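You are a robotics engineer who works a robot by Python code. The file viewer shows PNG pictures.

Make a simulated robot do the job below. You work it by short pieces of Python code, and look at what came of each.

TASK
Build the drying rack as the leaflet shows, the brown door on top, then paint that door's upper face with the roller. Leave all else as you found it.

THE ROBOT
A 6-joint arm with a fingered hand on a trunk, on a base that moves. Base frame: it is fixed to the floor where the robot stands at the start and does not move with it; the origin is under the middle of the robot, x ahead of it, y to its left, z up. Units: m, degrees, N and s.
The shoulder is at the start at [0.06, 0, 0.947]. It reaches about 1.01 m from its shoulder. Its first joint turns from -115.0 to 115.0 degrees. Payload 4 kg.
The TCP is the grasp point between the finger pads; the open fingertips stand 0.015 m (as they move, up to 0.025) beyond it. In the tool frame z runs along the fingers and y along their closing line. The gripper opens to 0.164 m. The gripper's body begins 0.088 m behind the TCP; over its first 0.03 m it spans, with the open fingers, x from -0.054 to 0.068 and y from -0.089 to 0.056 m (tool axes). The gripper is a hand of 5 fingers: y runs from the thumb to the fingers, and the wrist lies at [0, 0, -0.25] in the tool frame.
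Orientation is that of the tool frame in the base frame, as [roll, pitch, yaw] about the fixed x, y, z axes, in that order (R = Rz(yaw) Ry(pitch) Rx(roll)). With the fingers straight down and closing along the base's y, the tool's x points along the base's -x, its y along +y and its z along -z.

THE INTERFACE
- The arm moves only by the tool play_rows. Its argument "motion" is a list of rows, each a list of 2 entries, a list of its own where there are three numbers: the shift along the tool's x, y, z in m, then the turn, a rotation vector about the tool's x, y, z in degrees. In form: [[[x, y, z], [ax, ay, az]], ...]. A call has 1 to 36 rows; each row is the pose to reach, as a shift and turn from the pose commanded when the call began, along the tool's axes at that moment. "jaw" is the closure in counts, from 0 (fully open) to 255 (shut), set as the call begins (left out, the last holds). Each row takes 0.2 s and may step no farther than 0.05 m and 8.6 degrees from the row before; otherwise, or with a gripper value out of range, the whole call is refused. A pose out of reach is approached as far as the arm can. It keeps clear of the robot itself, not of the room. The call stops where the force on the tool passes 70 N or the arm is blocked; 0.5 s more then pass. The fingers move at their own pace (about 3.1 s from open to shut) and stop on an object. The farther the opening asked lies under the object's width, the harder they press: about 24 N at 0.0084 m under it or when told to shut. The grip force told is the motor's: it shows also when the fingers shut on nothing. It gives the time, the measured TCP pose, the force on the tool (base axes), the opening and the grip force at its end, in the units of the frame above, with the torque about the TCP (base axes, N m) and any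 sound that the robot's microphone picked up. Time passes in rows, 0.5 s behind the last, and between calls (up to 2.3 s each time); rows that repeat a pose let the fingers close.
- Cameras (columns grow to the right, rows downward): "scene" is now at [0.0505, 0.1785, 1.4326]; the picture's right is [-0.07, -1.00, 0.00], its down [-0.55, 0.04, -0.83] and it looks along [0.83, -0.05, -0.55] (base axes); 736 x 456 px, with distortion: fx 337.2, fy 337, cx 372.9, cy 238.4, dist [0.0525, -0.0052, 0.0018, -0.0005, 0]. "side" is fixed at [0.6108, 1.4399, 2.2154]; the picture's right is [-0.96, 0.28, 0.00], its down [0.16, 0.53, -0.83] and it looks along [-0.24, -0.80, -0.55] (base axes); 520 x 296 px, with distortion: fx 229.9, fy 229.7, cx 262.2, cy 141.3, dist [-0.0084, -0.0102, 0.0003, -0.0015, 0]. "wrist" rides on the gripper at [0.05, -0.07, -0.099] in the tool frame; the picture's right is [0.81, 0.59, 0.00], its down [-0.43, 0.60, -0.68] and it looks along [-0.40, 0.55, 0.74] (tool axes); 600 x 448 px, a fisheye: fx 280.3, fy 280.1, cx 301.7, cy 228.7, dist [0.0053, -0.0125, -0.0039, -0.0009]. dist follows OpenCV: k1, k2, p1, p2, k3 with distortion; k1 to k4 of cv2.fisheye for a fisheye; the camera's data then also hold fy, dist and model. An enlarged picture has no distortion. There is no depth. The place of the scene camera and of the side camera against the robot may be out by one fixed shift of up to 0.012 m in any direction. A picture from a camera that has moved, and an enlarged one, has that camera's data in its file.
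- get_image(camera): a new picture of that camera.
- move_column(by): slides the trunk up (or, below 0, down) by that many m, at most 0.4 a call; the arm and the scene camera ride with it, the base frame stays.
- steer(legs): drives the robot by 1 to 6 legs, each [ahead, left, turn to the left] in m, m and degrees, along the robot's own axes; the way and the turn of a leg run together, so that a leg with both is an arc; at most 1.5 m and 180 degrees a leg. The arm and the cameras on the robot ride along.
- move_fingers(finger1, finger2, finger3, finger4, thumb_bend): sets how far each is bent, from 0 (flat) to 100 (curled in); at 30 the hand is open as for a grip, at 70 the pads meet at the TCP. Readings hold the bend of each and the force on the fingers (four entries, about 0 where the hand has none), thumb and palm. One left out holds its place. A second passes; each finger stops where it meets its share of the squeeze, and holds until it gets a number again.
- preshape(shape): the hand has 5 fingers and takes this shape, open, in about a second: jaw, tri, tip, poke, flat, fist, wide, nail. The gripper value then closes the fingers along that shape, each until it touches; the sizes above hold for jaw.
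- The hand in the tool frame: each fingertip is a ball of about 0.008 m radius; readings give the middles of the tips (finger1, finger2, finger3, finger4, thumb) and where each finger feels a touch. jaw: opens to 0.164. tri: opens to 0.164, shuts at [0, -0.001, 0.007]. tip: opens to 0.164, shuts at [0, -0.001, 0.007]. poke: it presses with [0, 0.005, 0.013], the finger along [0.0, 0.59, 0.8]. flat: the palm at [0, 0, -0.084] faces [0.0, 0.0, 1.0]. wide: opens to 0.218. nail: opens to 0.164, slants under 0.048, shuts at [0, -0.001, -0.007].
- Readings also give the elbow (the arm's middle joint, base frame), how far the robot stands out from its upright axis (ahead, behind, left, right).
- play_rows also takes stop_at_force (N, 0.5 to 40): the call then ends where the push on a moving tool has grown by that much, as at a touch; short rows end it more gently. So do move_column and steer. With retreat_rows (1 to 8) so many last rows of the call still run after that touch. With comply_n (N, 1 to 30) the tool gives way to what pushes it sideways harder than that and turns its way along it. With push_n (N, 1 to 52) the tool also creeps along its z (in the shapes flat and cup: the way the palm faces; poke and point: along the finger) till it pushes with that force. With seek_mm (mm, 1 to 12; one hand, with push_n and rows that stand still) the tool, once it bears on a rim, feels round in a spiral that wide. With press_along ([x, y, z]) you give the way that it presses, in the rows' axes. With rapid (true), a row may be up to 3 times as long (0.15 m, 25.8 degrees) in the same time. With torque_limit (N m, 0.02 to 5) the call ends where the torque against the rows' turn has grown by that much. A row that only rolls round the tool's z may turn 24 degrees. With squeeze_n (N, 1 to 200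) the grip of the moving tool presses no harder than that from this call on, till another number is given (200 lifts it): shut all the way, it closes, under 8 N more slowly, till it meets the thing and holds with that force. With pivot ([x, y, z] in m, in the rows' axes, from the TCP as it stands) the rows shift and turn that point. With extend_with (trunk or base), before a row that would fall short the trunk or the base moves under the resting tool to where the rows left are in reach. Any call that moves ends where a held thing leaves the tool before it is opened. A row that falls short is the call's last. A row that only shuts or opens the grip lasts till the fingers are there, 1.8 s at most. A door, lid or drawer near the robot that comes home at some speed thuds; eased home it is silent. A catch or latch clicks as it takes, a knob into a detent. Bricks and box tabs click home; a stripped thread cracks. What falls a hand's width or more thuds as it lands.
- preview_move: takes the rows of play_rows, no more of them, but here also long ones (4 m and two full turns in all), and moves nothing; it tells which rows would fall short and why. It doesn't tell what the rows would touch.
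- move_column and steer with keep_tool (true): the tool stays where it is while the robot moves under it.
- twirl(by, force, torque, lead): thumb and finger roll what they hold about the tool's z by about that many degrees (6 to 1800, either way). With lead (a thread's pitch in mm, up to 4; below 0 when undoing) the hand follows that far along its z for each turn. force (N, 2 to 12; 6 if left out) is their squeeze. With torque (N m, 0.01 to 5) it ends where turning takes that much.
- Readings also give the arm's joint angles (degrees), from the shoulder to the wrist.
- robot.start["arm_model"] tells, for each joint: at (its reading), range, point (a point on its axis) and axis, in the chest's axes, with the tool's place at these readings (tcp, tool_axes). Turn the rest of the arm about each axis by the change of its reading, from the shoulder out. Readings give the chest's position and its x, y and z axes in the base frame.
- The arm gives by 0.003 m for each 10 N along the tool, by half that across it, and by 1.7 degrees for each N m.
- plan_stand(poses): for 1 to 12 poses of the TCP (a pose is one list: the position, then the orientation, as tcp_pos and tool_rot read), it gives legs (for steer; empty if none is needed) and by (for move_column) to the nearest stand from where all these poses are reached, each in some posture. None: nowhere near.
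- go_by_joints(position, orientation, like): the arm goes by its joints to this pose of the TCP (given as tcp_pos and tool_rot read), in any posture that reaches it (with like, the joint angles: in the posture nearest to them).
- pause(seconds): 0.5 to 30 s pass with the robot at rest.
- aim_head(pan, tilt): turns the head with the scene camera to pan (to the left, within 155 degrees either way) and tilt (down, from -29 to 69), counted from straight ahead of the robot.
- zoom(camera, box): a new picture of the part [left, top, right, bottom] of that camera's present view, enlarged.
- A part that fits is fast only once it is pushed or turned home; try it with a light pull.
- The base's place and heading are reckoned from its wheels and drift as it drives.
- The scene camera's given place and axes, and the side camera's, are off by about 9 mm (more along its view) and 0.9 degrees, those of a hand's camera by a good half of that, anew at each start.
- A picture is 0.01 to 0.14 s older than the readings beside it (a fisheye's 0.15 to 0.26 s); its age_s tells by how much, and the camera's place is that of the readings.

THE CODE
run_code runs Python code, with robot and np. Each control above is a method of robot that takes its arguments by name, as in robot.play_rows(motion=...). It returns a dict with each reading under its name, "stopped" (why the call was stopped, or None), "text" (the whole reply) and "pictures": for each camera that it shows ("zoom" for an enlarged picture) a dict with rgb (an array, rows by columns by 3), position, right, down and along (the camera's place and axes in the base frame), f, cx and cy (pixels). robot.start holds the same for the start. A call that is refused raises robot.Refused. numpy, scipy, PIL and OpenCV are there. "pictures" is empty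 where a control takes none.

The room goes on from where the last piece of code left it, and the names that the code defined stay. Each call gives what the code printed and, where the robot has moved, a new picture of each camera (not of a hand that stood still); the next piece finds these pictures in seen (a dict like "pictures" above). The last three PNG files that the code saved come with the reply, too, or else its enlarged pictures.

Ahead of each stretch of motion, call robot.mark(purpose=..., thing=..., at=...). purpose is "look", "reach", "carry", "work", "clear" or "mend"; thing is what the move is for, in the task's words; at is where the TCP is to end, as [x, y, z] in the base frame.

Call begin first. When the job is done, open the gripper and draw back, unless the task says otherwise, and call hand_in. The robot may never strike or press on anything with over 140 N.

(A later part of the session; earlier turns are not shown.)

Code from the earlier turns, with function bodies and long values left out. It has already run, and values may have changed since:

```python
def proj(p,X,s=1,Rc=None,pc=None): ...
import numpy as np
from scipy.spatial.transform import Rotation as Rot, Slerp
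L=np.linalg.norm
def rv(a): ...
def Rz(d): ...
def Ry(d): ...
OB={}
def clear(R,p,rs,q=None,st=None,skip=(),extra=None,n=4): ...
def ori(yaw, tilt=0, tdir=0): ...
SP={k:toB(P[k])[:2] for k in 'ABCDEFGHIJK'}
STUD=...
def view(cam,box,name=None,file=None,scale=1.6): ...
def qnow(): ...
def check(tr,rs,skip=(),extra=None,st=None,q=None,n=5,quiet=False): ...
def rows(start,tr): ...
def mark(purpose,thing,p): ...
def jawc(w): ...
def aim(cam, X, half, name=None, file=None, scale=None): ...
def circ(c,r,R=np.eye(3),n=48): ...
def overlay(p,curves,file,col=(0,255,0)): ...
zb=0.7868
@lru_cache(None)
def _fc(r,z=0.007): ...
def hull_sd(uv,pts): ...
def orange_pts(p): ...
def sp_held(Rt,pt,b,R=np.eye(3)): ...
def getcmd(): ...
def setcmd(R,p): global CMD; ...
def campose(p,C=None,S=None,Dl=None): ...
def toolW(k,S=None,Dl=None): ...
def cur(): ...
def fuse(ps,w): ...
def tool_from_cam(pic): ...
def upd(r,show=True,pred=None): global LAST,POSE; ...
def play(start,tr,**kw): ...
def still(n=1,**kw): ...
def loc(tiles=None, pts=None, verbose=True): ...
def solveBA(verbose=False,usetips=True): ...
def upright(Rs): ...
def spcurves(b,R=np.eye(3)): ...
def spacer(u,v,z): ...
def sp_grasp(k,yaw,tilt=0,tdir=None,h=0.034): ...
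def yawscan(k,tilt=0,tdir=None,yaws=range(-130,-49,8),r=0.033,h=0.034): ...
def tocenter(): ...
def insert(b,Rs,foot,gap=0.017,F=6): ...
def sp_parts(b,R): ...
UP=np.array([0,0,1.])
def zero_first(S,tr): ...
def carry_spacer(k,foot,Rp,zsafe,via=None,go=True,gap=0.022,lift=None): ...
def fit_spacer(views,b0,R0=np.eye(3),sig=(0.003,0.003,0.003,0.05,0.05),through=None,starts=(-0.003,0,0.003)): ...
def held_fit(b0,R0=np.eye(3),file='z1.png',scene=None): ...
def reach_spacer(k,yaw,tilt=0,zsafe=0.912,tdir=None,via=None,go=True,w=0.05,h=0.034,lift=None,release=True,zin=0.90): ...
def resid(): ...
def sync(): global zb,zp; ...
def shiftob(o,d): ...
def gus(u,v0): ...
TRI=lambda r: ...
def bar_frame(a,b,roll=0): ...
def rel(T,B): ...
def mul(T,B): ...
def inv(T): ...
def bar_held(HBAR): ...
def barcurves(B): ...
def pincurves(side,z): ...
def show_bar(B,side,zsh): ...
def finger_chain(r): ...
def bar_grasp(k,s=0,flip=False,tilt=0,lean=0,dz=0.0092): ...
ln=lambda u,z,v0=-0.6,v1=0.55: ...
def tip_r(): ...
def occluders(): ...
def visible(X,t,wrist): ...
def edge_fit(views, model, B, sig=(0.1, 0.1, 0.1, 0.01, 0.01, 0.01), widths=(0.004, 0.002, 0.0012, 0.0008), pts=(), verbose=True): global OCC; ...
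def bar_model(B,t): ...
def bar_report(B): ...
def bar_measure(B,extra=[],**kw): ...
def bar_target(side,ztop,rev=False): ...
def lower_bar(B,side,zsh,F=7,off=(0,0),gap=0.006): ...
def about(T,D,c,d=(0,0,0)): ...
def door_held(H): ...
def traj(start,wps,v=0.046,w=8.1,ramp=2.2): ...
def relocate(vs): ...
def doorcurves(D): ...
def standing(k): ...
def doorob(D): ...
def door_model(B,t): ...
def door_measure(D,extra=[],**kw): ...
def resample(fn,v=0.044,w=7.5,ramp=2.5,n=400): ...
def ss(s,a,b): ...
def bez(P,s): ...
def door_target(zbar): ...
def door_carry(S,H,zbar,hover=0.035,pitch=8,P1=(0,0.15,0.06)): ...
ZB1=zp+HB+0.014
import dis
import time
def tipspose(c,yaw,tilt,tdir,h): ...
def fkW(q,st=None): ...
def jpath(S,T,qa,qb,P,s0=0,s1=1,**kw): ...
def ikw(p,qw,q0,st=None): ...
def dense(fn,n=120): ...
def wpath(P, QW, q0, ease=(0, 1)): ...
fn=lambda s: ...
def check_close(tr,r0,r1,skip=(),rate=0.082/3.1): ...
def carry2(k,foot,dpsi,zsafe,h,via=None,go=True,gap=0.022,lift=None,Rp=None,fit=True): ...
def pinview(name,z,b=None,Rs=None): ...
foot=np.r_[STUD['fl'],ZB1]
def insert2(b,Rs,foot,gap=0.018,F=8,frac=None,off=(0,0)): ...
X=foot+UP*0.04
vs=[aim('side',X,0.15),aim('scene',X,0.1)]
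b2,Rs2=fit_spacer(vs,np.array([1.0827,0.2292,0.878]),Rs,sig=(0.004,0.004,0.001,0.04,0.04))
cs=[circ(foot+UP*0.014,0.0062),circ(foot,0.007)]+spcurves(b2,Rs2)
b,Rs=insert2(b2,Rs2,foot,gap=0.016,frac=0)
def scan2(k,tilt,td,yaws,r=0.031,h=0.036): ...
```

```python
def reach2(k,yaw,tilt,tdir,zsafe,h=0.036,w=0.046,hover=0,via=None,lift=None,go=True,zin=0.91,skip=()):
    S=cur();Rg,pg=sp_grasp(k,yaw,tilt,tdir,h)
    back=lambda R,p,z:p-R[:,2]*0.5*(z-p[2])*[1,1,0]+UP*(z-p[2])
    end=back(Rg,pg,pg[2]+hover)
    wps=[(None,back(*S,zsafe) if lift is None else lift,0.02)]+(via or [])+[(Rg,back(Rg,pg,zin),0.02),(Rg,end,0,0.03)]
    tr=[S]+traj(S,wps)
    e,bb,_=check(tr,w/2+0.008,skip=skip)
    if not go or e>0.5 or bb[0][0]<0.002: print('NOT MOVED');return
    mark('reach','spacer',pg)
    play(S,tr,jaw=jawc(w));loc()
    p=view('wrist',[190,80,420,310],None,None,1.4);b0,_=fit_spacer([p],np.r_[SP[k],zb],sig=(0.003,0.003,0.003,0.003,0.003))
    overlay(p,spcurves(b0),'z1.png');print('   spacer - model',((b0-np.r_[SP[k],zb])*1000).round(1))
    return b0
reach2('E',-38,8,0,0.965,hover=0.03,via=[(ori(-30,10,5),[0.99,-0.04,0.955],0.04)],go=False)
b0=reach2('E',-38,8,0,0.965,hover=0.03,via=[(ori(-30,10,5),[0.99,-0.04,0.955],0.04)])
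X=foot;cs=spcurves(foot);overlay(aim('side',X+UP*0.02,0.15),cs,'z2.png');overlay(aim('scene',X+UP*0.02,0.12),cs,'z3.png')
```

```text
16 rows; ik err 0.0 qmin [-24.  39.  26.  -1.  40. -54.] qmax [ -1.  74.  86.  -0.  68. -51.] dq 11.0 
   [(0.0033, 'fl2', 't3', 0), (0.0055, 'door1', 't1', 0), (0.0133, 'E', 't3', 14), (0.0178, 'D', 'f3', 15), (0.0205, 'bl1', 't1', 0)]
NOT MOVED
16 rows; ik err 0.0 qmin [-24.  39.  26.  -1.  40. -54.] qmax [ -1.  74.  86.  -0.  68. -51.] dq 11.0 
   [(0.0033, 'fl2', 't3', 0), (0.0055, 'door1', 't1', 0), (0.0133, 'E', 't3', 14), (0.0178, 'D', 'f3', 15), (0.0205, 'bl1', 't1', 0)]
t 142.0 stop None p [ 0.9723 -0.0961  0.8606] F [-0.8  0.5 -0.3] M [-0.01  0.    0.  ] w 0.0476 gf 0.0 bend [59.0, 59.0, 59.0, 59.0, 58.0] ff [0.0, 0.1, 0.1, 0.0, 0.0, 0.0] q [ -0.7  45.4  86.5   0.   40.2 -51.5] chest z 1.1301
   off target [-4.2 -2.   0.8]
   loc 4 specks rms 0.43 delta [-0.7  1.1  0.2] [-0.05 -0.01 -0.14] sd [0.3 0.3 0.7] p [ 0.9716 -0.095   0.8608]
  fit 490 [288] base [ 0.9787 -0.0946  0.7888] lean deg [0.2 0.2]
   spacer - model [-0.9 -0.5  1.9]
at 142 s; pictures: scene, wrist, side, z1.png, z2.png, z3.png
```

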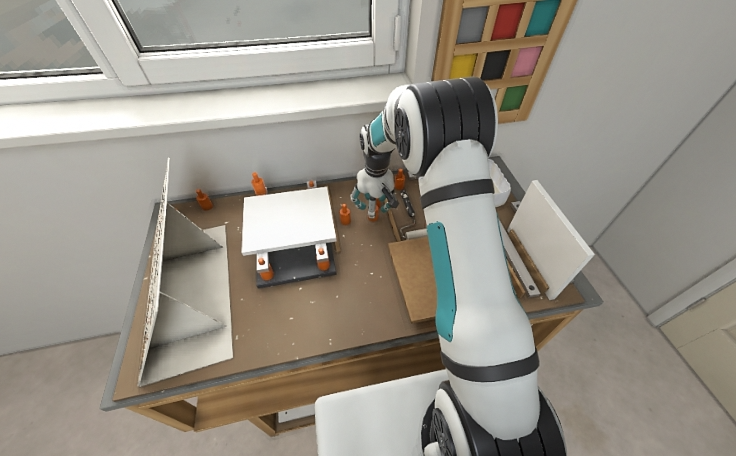

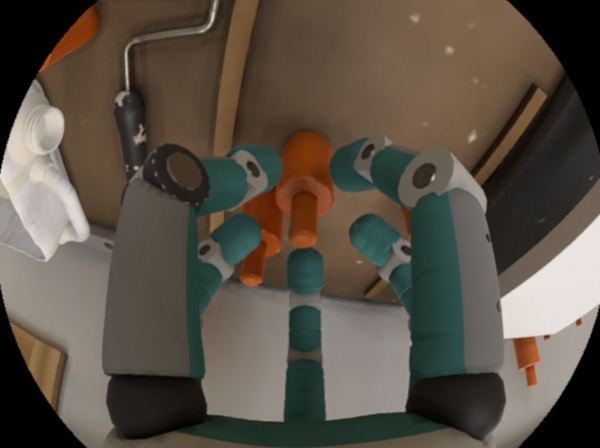

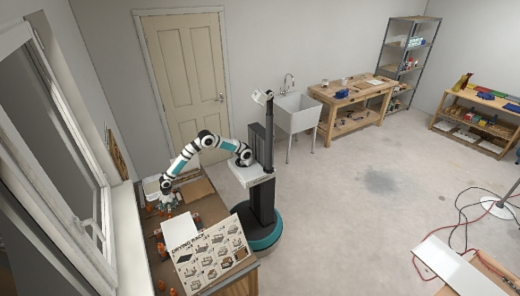

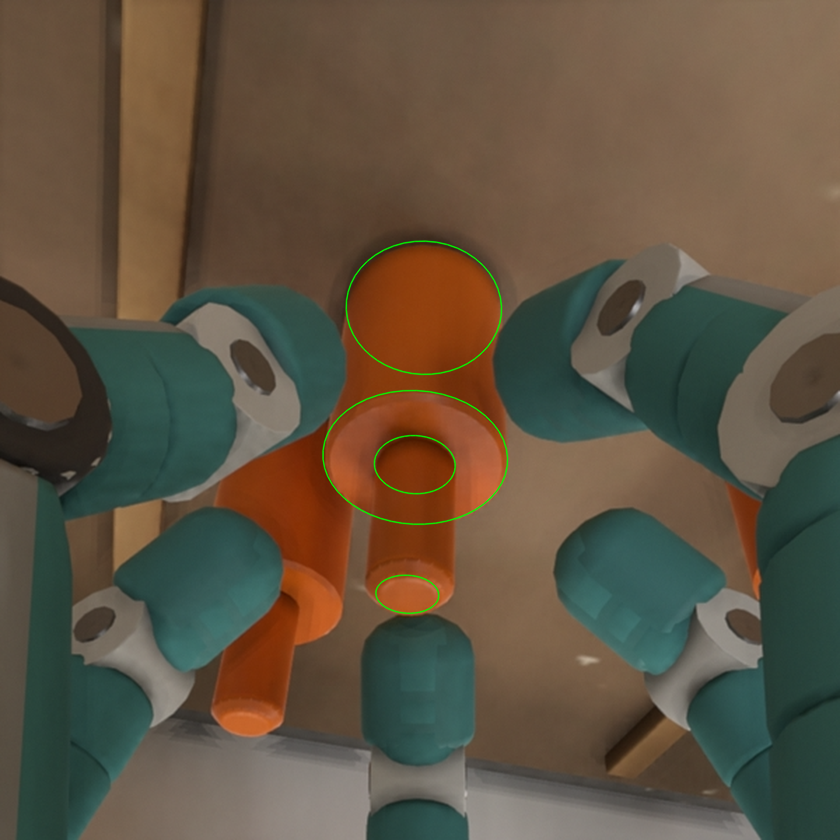

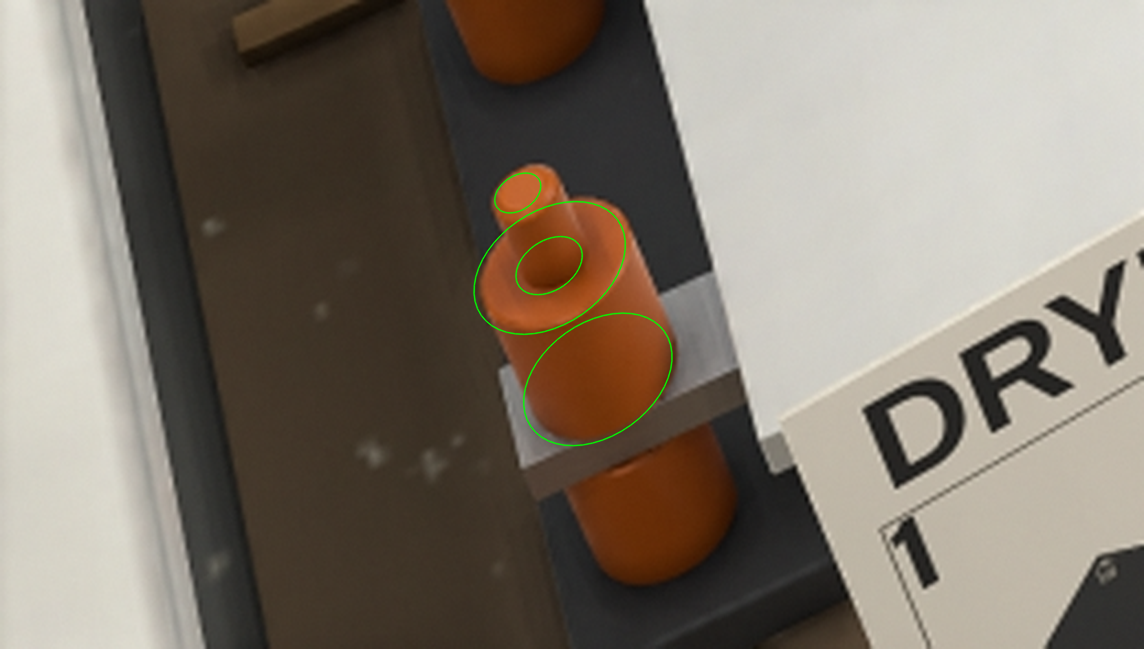

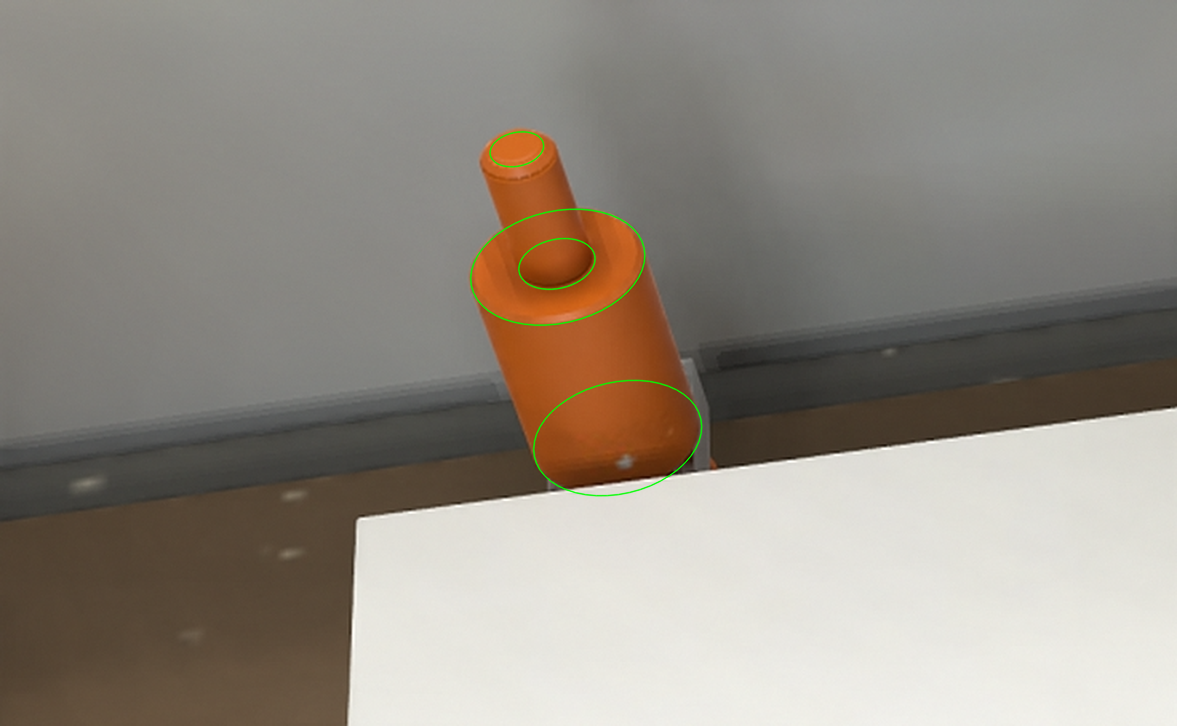

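```python
def descend(b0,h=0.036):
    S=cur();pg=b0+UP*h-S[0][:,2]*0.007
    mid=np.r_[pg[:2]-S[0][:2,2]*0.005,pg[2]+0.016]
    tr=traj(S,[(None,mid,0.008,0.02),(None,pg,0,0.02)],ramp=1.5);play(S,tr)
b0[2]=zb+0.001
descend(b0)
foot=np.r_[STUD['fr'],ZB1]
Rp=Ry(2)@Rz(8)@cur()[0];print(Rp[:,2])
o=carry2('E',foot,8,0.925,0.036,Rp=Rp)
def ext_fit(b,Rs,foot,wr=True):
    X=foot+UP*0.04;vs=[aim('side',X,0.15),aim('scene',X,0.1)]
    b2,Rs2=fit_spacer(vs,b,Rs,sig=(0.003,0.003,0.003,0.06,0.06))
    cs=[circ(foot+UP*0.014,0.0062),circ(foot,0.007)]+spcurves(b2,Rs2)
    overlay(vs[0],cs,'z2.png');overlay(vs[1],cs,'z3.png');overlay(view('wrist',[190,80,420,310],None,None,1.4),cs[:2]+spcurves(b,Rs),'z1.png')
    print('  wrist-foot',((b-foot)*1000).round(1),'ext-foot',((b2-foot)*1000).round(1));return b2,Rs2
if o: b,Rs=o;b2,Rs2=ext_fit(b,Rs,foot)
```

```text
t 143.0 stop None p [ 0.9789 -0.0952  0.8305] F [-0.5  0.4  1. ] M [ 0.    0.01 -0.01] w 0.0476 gf 0.2 bend [59.0, 59.0, 59.0, 59.0, 58.0] ff [0.0, 0.0, 0.1, 0.1, 0.1, 0.0] q [ -0.7  49.2  84.4   0.   38.4 -51.4] chest z 1.1301
   read-pred [1.4 0.9 0. ] [ 0.03  0.11 -0.02]
   off target [ 0.7  0.1 -0.2]
[ 0.1003  0.0184 -0.9948]
  fit 641 [362] base [ 0.9792 -0.0941  0.7852] lean deg [1.5 0.3]
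  centre by [-0.2  0.3 -2.4]
9 rows; ik err 0.0 qmin [-14.  42.  36.  -0.  41. -51.] qmax [ -1.  67.  85.  -0.  71. -46.] dq 12.0 
   [(0.008, 'fr1', 'held', 8), (0.0129, 'sill', 'body', 8), (0.017, 'door1', 'held', 6), (0.0198, 'D', 'f4', 0), (0.022, 'br1', 'held', 8)]
t 146.3 stop None p [1.0846 0.0756 0.9273] F [-0.2  0.4 -0.4] M [0.03 0.01 0.02] w 0.0279 gf 13.8 bend [64.0, 64.0, 64.0, 64.0, 63.0] ff [11.8, 12.6, 13.8, 13.6, 13.4, 0.0] q [-13.5  68.   34.3  -0.4  71.8 -46.4] chest z 1.129
   >> ['touch: [[0.0152, -0.0053, 0.0054], [0.0096, 0.0129, 0.0057], [-0.0092, 0.0128, 0.0062], [-0.0149, -0.0036, 0.0056], [-0.0008, -0.0146, 0.0065]]']
   off target [ 4.4 -2.  -4. ]
   loc 2 specks rms 0.8 delta [-2.4 -0.6 -0.8] [-0.01  0.02 -0.15] sd [0.7 0.5 1.4] p [1.0822 0.0751 0.9266]
  fit 436 [220] base [1.0781 0.0731 0.8823] lean deg [9.1 4.4]
  in hand [ 6.  -6.6 43.6]
  fit 269 [52, 82] base [1.0789 0.0745 0.8859] lean deg [3.5 2.6]
  wrist-foot [-1.5 -4.7 18.4] ext-foot [-0.7 -3.3 21.9]
at 146 s; pictures: scene, wrist, side, z2.png, z3.png, z1.png
```

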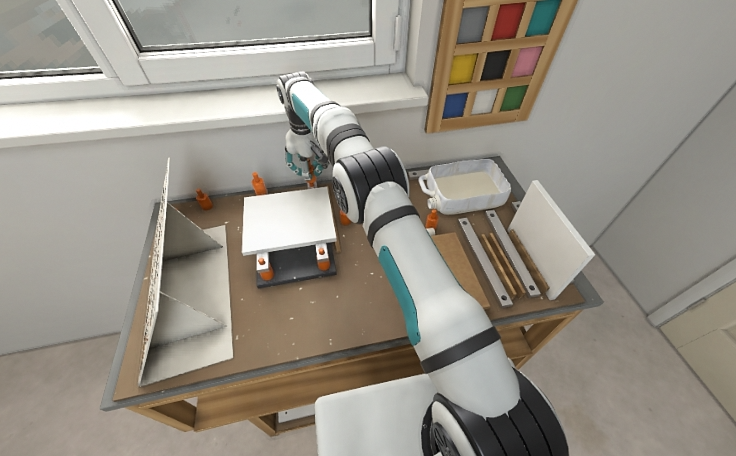

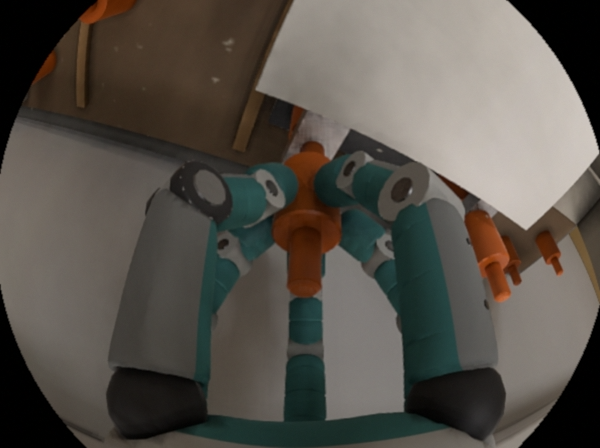

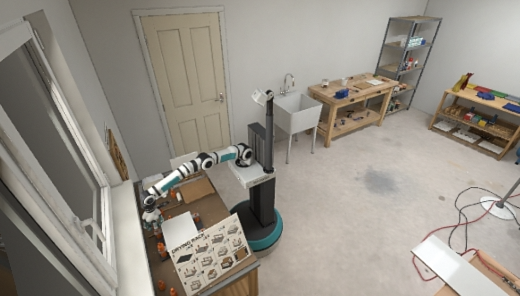

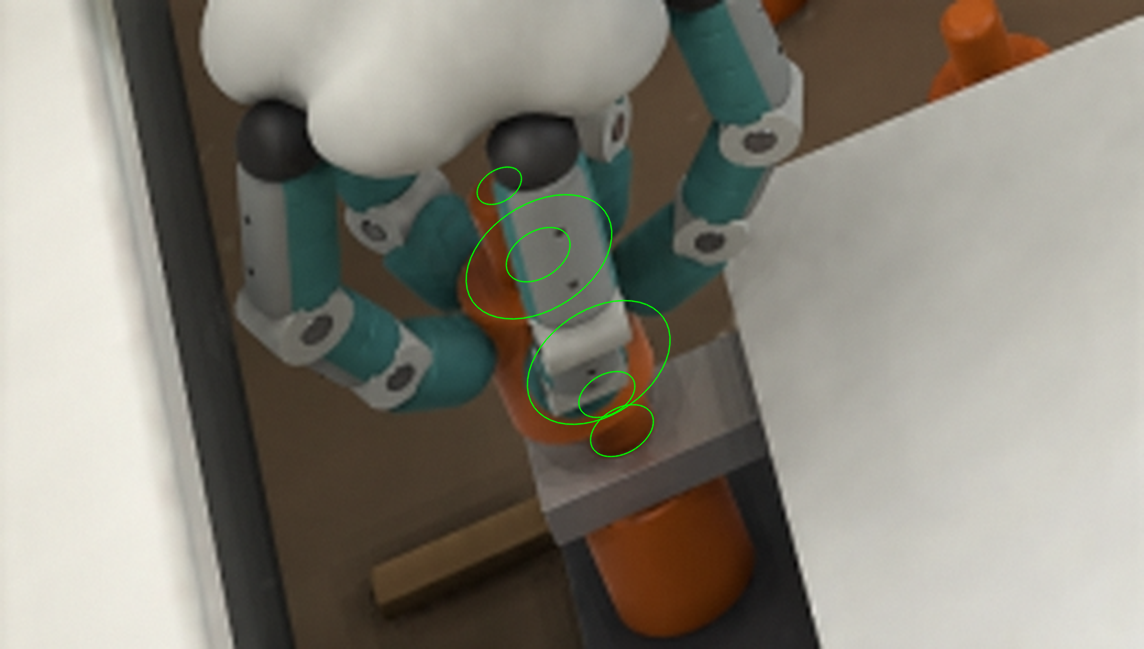

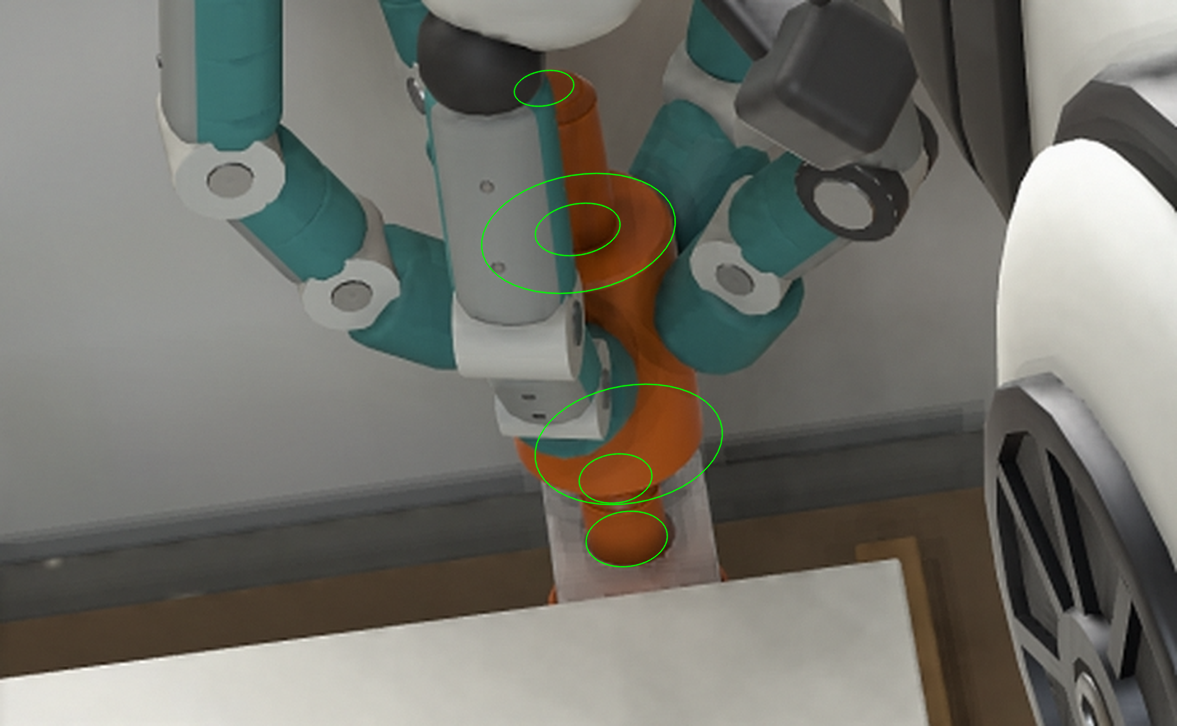

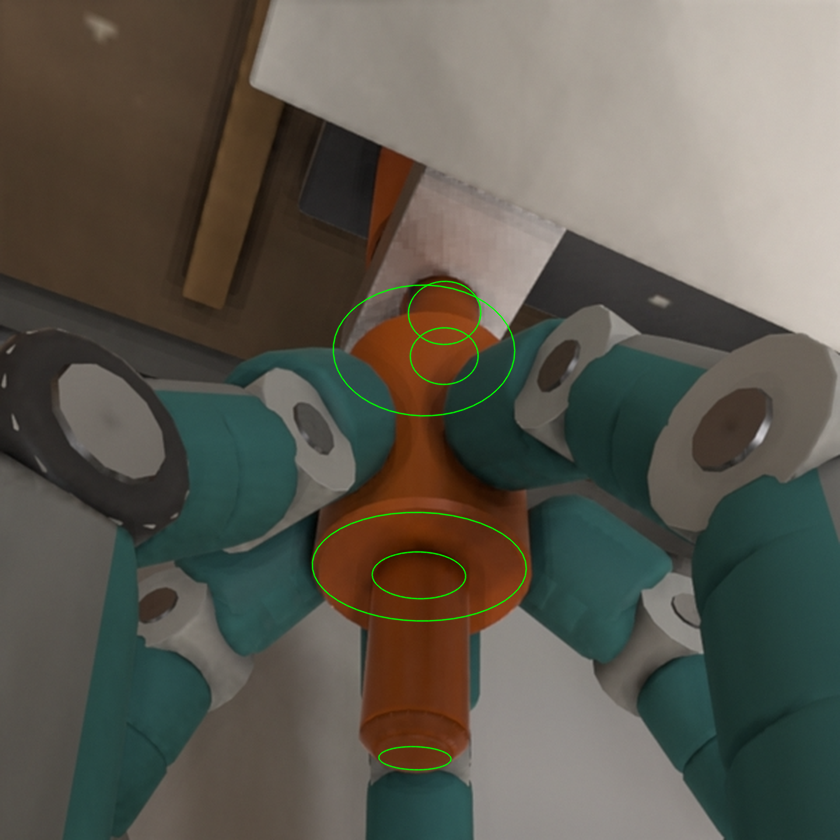

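```python
def multi_fit(b0,vs,R0=np.eye(3),span=0.006,sig=(0.004,0.004,0.004,0.05,0.05)):
    # coarse search by silhouette hits, then refine
    pts=[orange_pts(p)[::4] for p in vs];cams=[campose(p) for p in vs];best=[]
    g=np.arange(-span,span+1e-6,0.0015)
    for du in g:
      for dv in g:
        for dz in g[::2]:
            b=b0+[du,dv,dz];sc=0
            for p,c,q in zip(vs,cams,pts):
                d=np.min([hull_sd(proj(p,X,p['scale'],*c),q) for X in sp_parts(b,R0)],axis=0)*L(b-c[1])/p['f']/p['scale']
                sc+=np.exp(-(d/0.0008)**2).sum()/np.sqrt(len(q))
            best.append((sc,tuple(b)))
    best.sort(reverse=True)
    return fit_spacer(vs,np.array(best[0][1]),R0,sig=sig,starts=(-0.0015,0,0.0015))
def ext_fit(foot,R0=np.eye(3),gap=None):
    Rt,pt=cur();c=pt+Rt[:,2]*0.007-R0[:,2]*HG
    X=foot+UP*0.04;vs=[aim('side',X,0.15),aim('scene',X,0.1)]
    b2,Rs2=multi_fit(c,vs,R0,0.0045)
    cs=[circ(foot+UP*0.014,0.0062),circ(foot,0.007)]+spcurves(b2,Rs2)
    overlay(vs[0],cs,'z2.png');overlay(vs[1],cs,'z3.png');overlay(view('wrist',[190,80,420,310],None,None,1.4),cs,'z1.png')
    print('  tips-foot',((c-foot)*1000).round(1),'ext-foot',((b2-foot)*1000).round(1));return b2,Rs2
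HG=0.036;t=time.time()
b2,Rs2=ext_fit(foot);print(time.time()-t)
```

```text
fit 366 [61, 132] base [1.0832 0.078  0.8845] lean deg [-0.2 -0.7]
  tips-foot [ 3.3 -2.6 19.7] ext-foot [ 3.7  0.2 20.5]
8.55141568183899
at 146 s; pictures: z2.png, z3.png, z1.png
```

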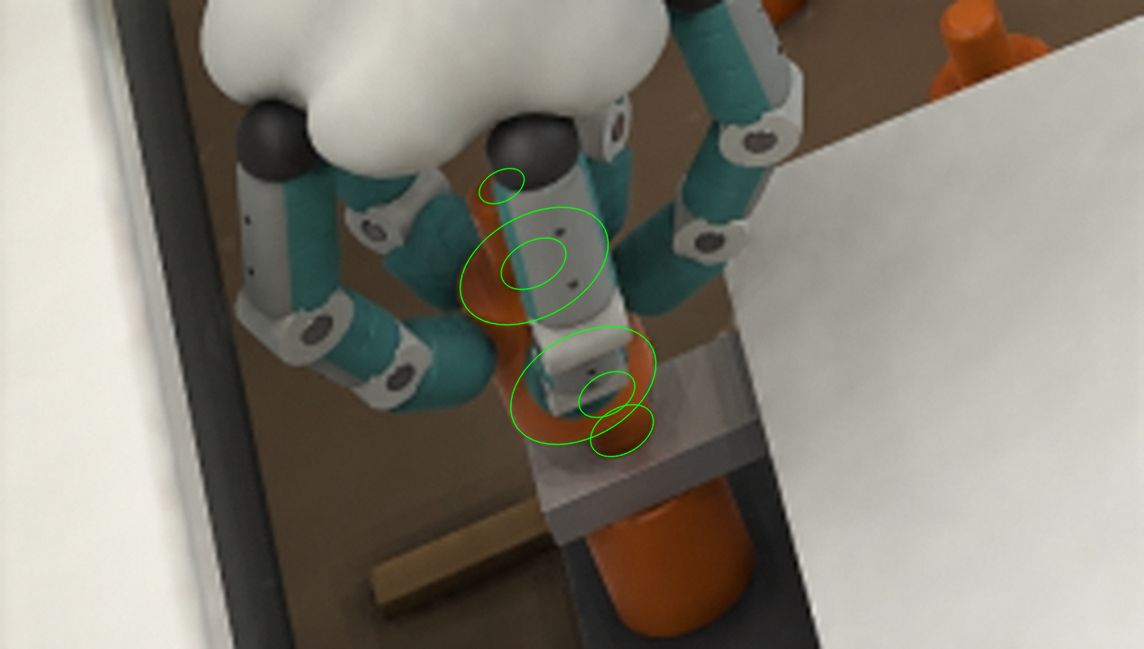

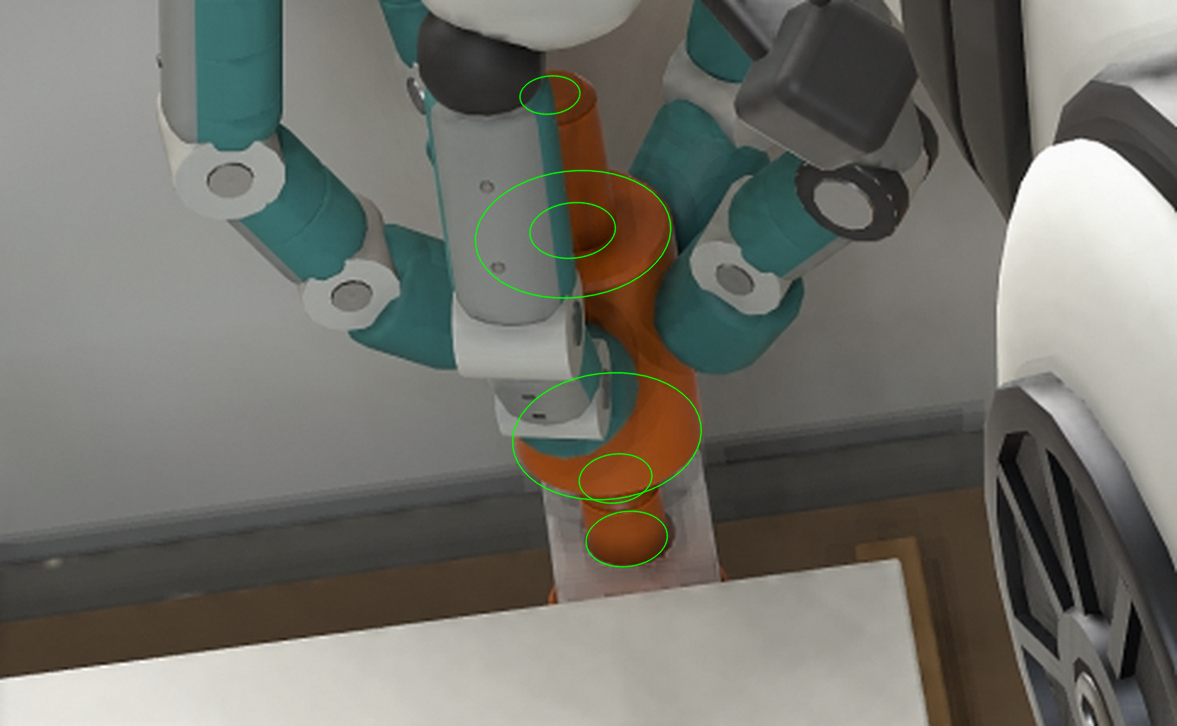

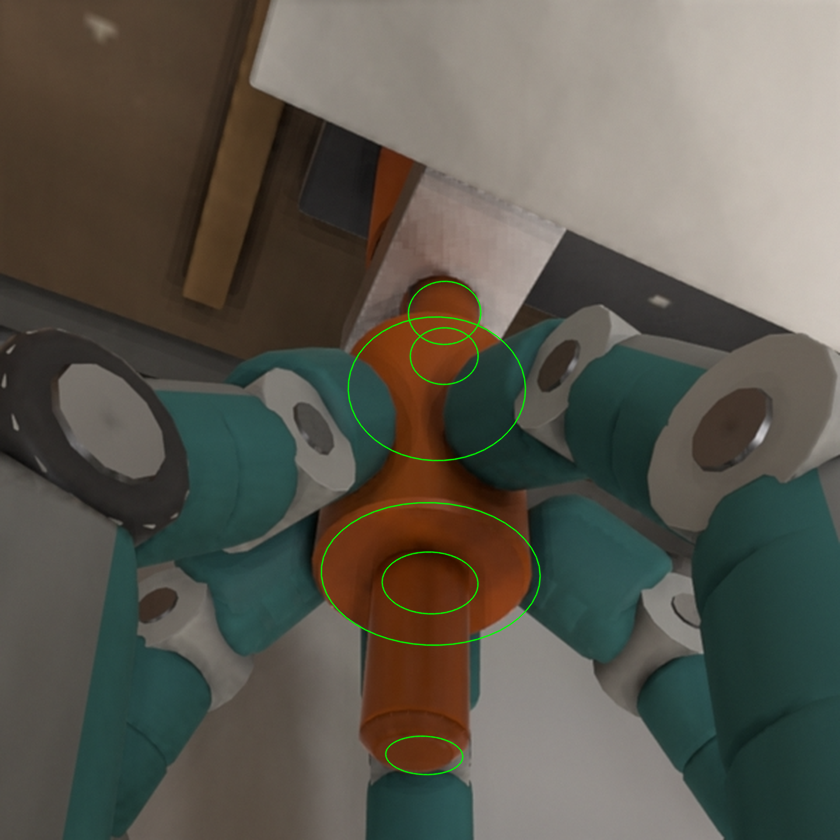

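```python
def insert3(b,Rs,foot,gap=0.018,F=8,frac=0,off=(0,0)):
    S=Rt,pt=cur();Dm=rv(Rot.from_matrix(upright(Rs)).as_rotvec()*frac);Rn=Dm@Rt;o=Dm@(pt-b);seat=np.array(foot)+o+np.r_[off,0]
    gap=min(gap,b[2]-foot[2])
    tr=traj(S,[(Rn,seat+UP*gap,0,0.005)],v=0.005,w=1.5,ramp=1)+[(Rn,seat+UP*d) for d in np.r_[np.arange(gap-0.004,0.001,-0.004),0,-0.002,-0.004]]
    r=play(S,tr,stop_at_force=F);loc();Rt,pt=cur();print('   above seat mm',((pt-seat)*1000).round(1))
b2,Rs2
mark('carry','spacer',cur()[1]+[-0.003,0,-0.02])
insert3(b2,Rs2,foot,off=(0.0007,0))
pinview('fr',ZB1,foot,np.eye(3))
```

```text
t 148.6 stop None p [1.0803 0.0778 0.9077] F [-1.2 -2.4  3. ] M [-0.11  0.04 -0.01] w 0.0281 gf 20.6 bend [64.0, 64.0, 64.0, 64.0, 63.0] ff [16.0, 15.5, 17.7, 18.2, 17.9, 0.0] q [-13.7  67.9  37.3  -0.5  68.8 -46.2] chest z 1.129
   >> ['touch: [[0.015, -0.0041, 0.0061], [0.0086, 0.0144, 0.0049], [-0.01, 0.0131, 0.0051], [-0.0146, -0.0033, 0.0056], [-0.001, -0.0148, 0.0058]]']
   off target [1.1 3.  5.7]
   loc 2 specks rms 0.92 delta [-0.6 -0.2 -1.2] [ 0.01  0.02 -0.06] sd [0.6 0.5 1.4] p [1.0797 0.0776 0.9065]
   above seat mm [0.4 2.8 0.5]
at 149 s; pictures: scene, wrist, side, z2.png, z3.png, z1.png
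```

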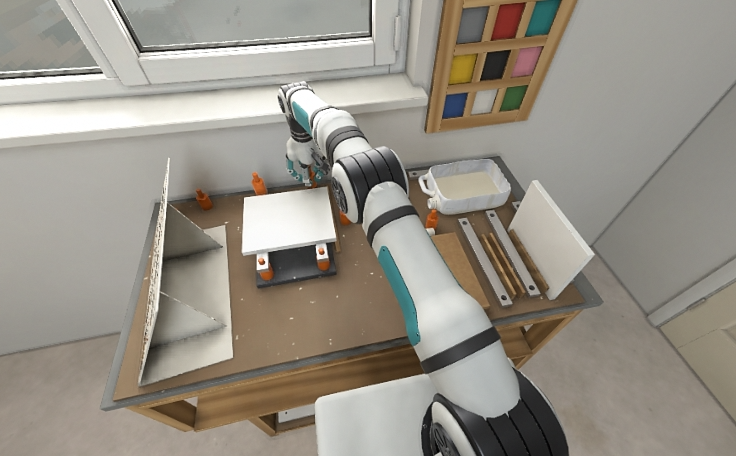

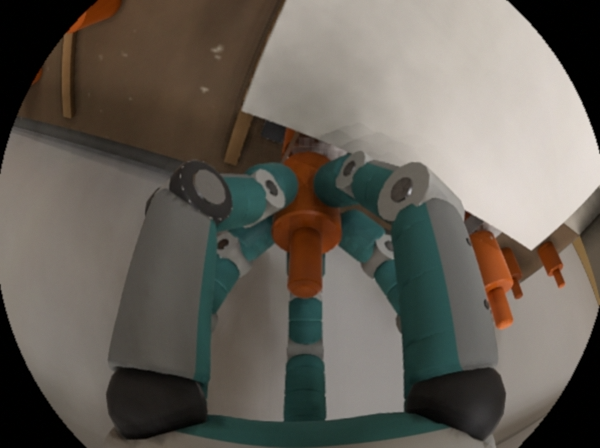

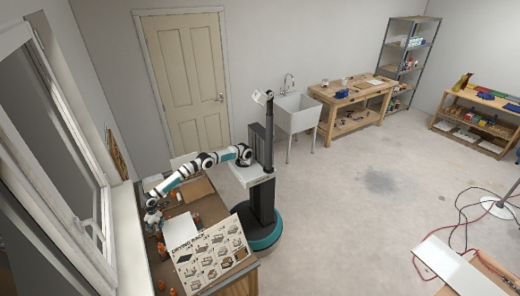

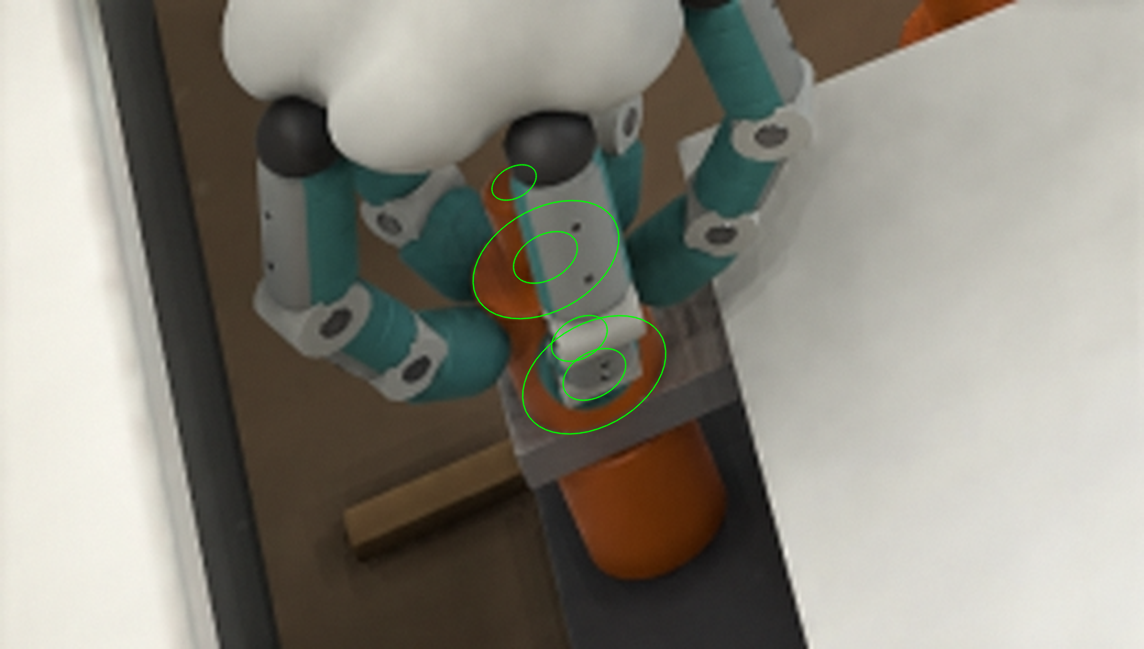

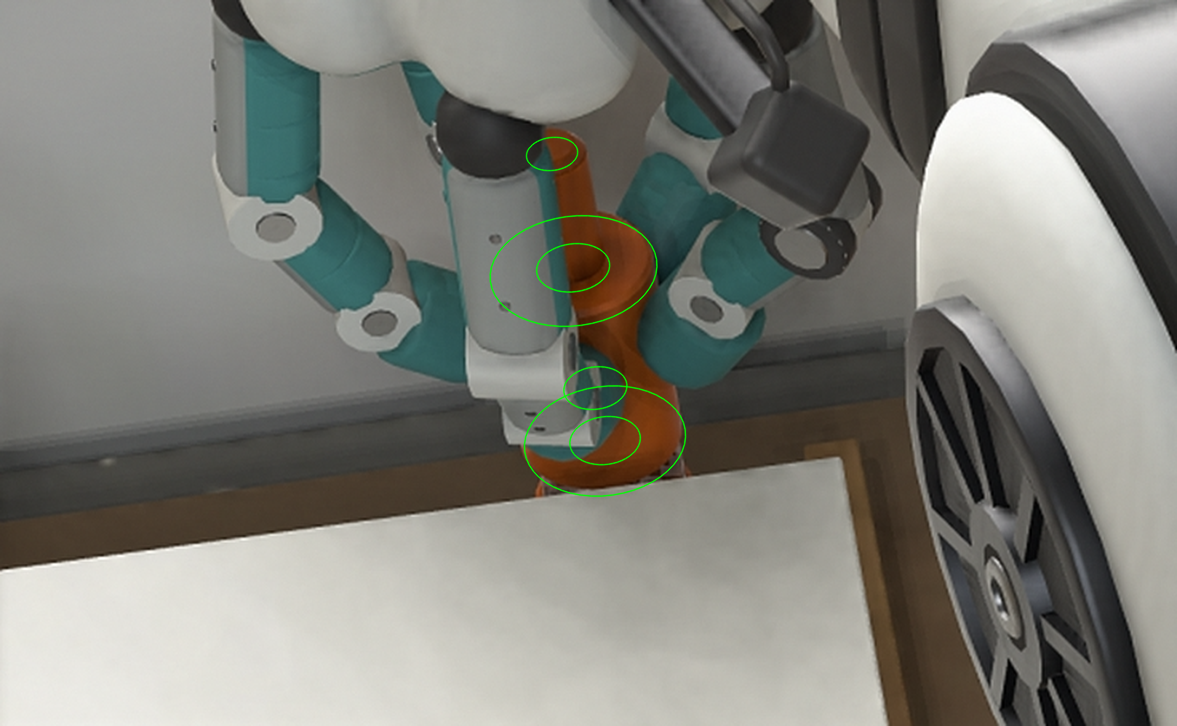

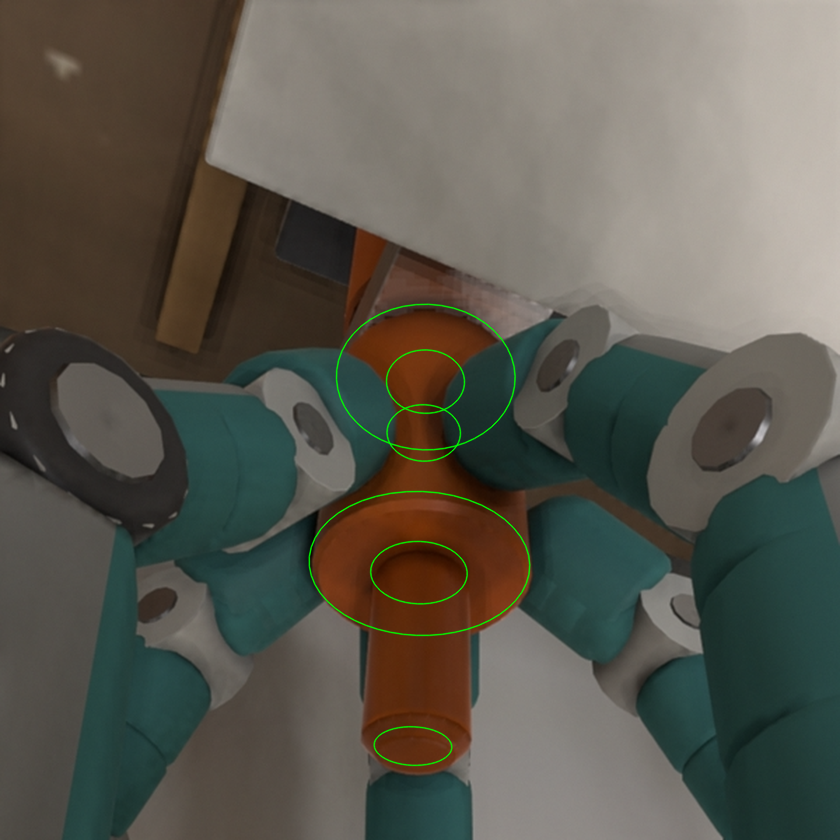

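```python
OB['fr2']=spacer(*STUD['fr'],ZB1)
b0=reach2('D',-36,0,0,0.965,hover=0.0,w=0.05,lift=cur()[1]+[-0.004,0,0.058],zin=0.90)
X=foot;cs=spcurves(foot);overlay(aim('side',X+UP*0.02,0.15),cs,'z2.png');overlay(aim('scene',X+UP*0.02,0.12),cs,'z3.png')
```

```text
13 rows; ik err 0.0 qmin [-14.  57.  37.  -1.  59. -55.] qmax [  1.  68.  59.   0.  72. -46.] dq 6.0 
   [(0.0031, 'fr2', 't2', 4), (0.0081, 'door1', 't1', 0), (0.0087, 'D', 't3', 11), (0.0149, 'sill', 'body', 2), (0.0207, 'stick2', 't5', 12)]
t 153.4 stop None p [ 1.0293 -0.1122  0.8302] F [ 0.8 -0.4 -0.4] M [0.02 0.01 0.03] w 0.0497 gf 0.1 bend [58.0, 58.0, 58.0, 58.0, 58.0] ff [0.0, 0.0, 0.0, 0.1, 0.0, 0.0] q [  0.7  62.2  59.4   0.1  58.3 -55.1] chest z 1.1305
   read-pred [-1.4  0.3 -2.2] [0.07 0.1  0.23]
   off target [-0.1  0.3 -0.6]
   loc 3 specks rms 0.52 delta [-1.3  1.5  2.9] [-0.01  0.01  0.1 ] sd [0.3 0.2 0.4] p [ 1.028  -0.1107  0.8331]
  fit 678 [412] base [ 1.0288 -0.1127  0.7873] lean deg [0.9 0.3]
   spacer - model [-0.1 -0.1  0.3]
at 153 s; pictures: scene, wrist, side, z1.png, z2.png, z3.png
```

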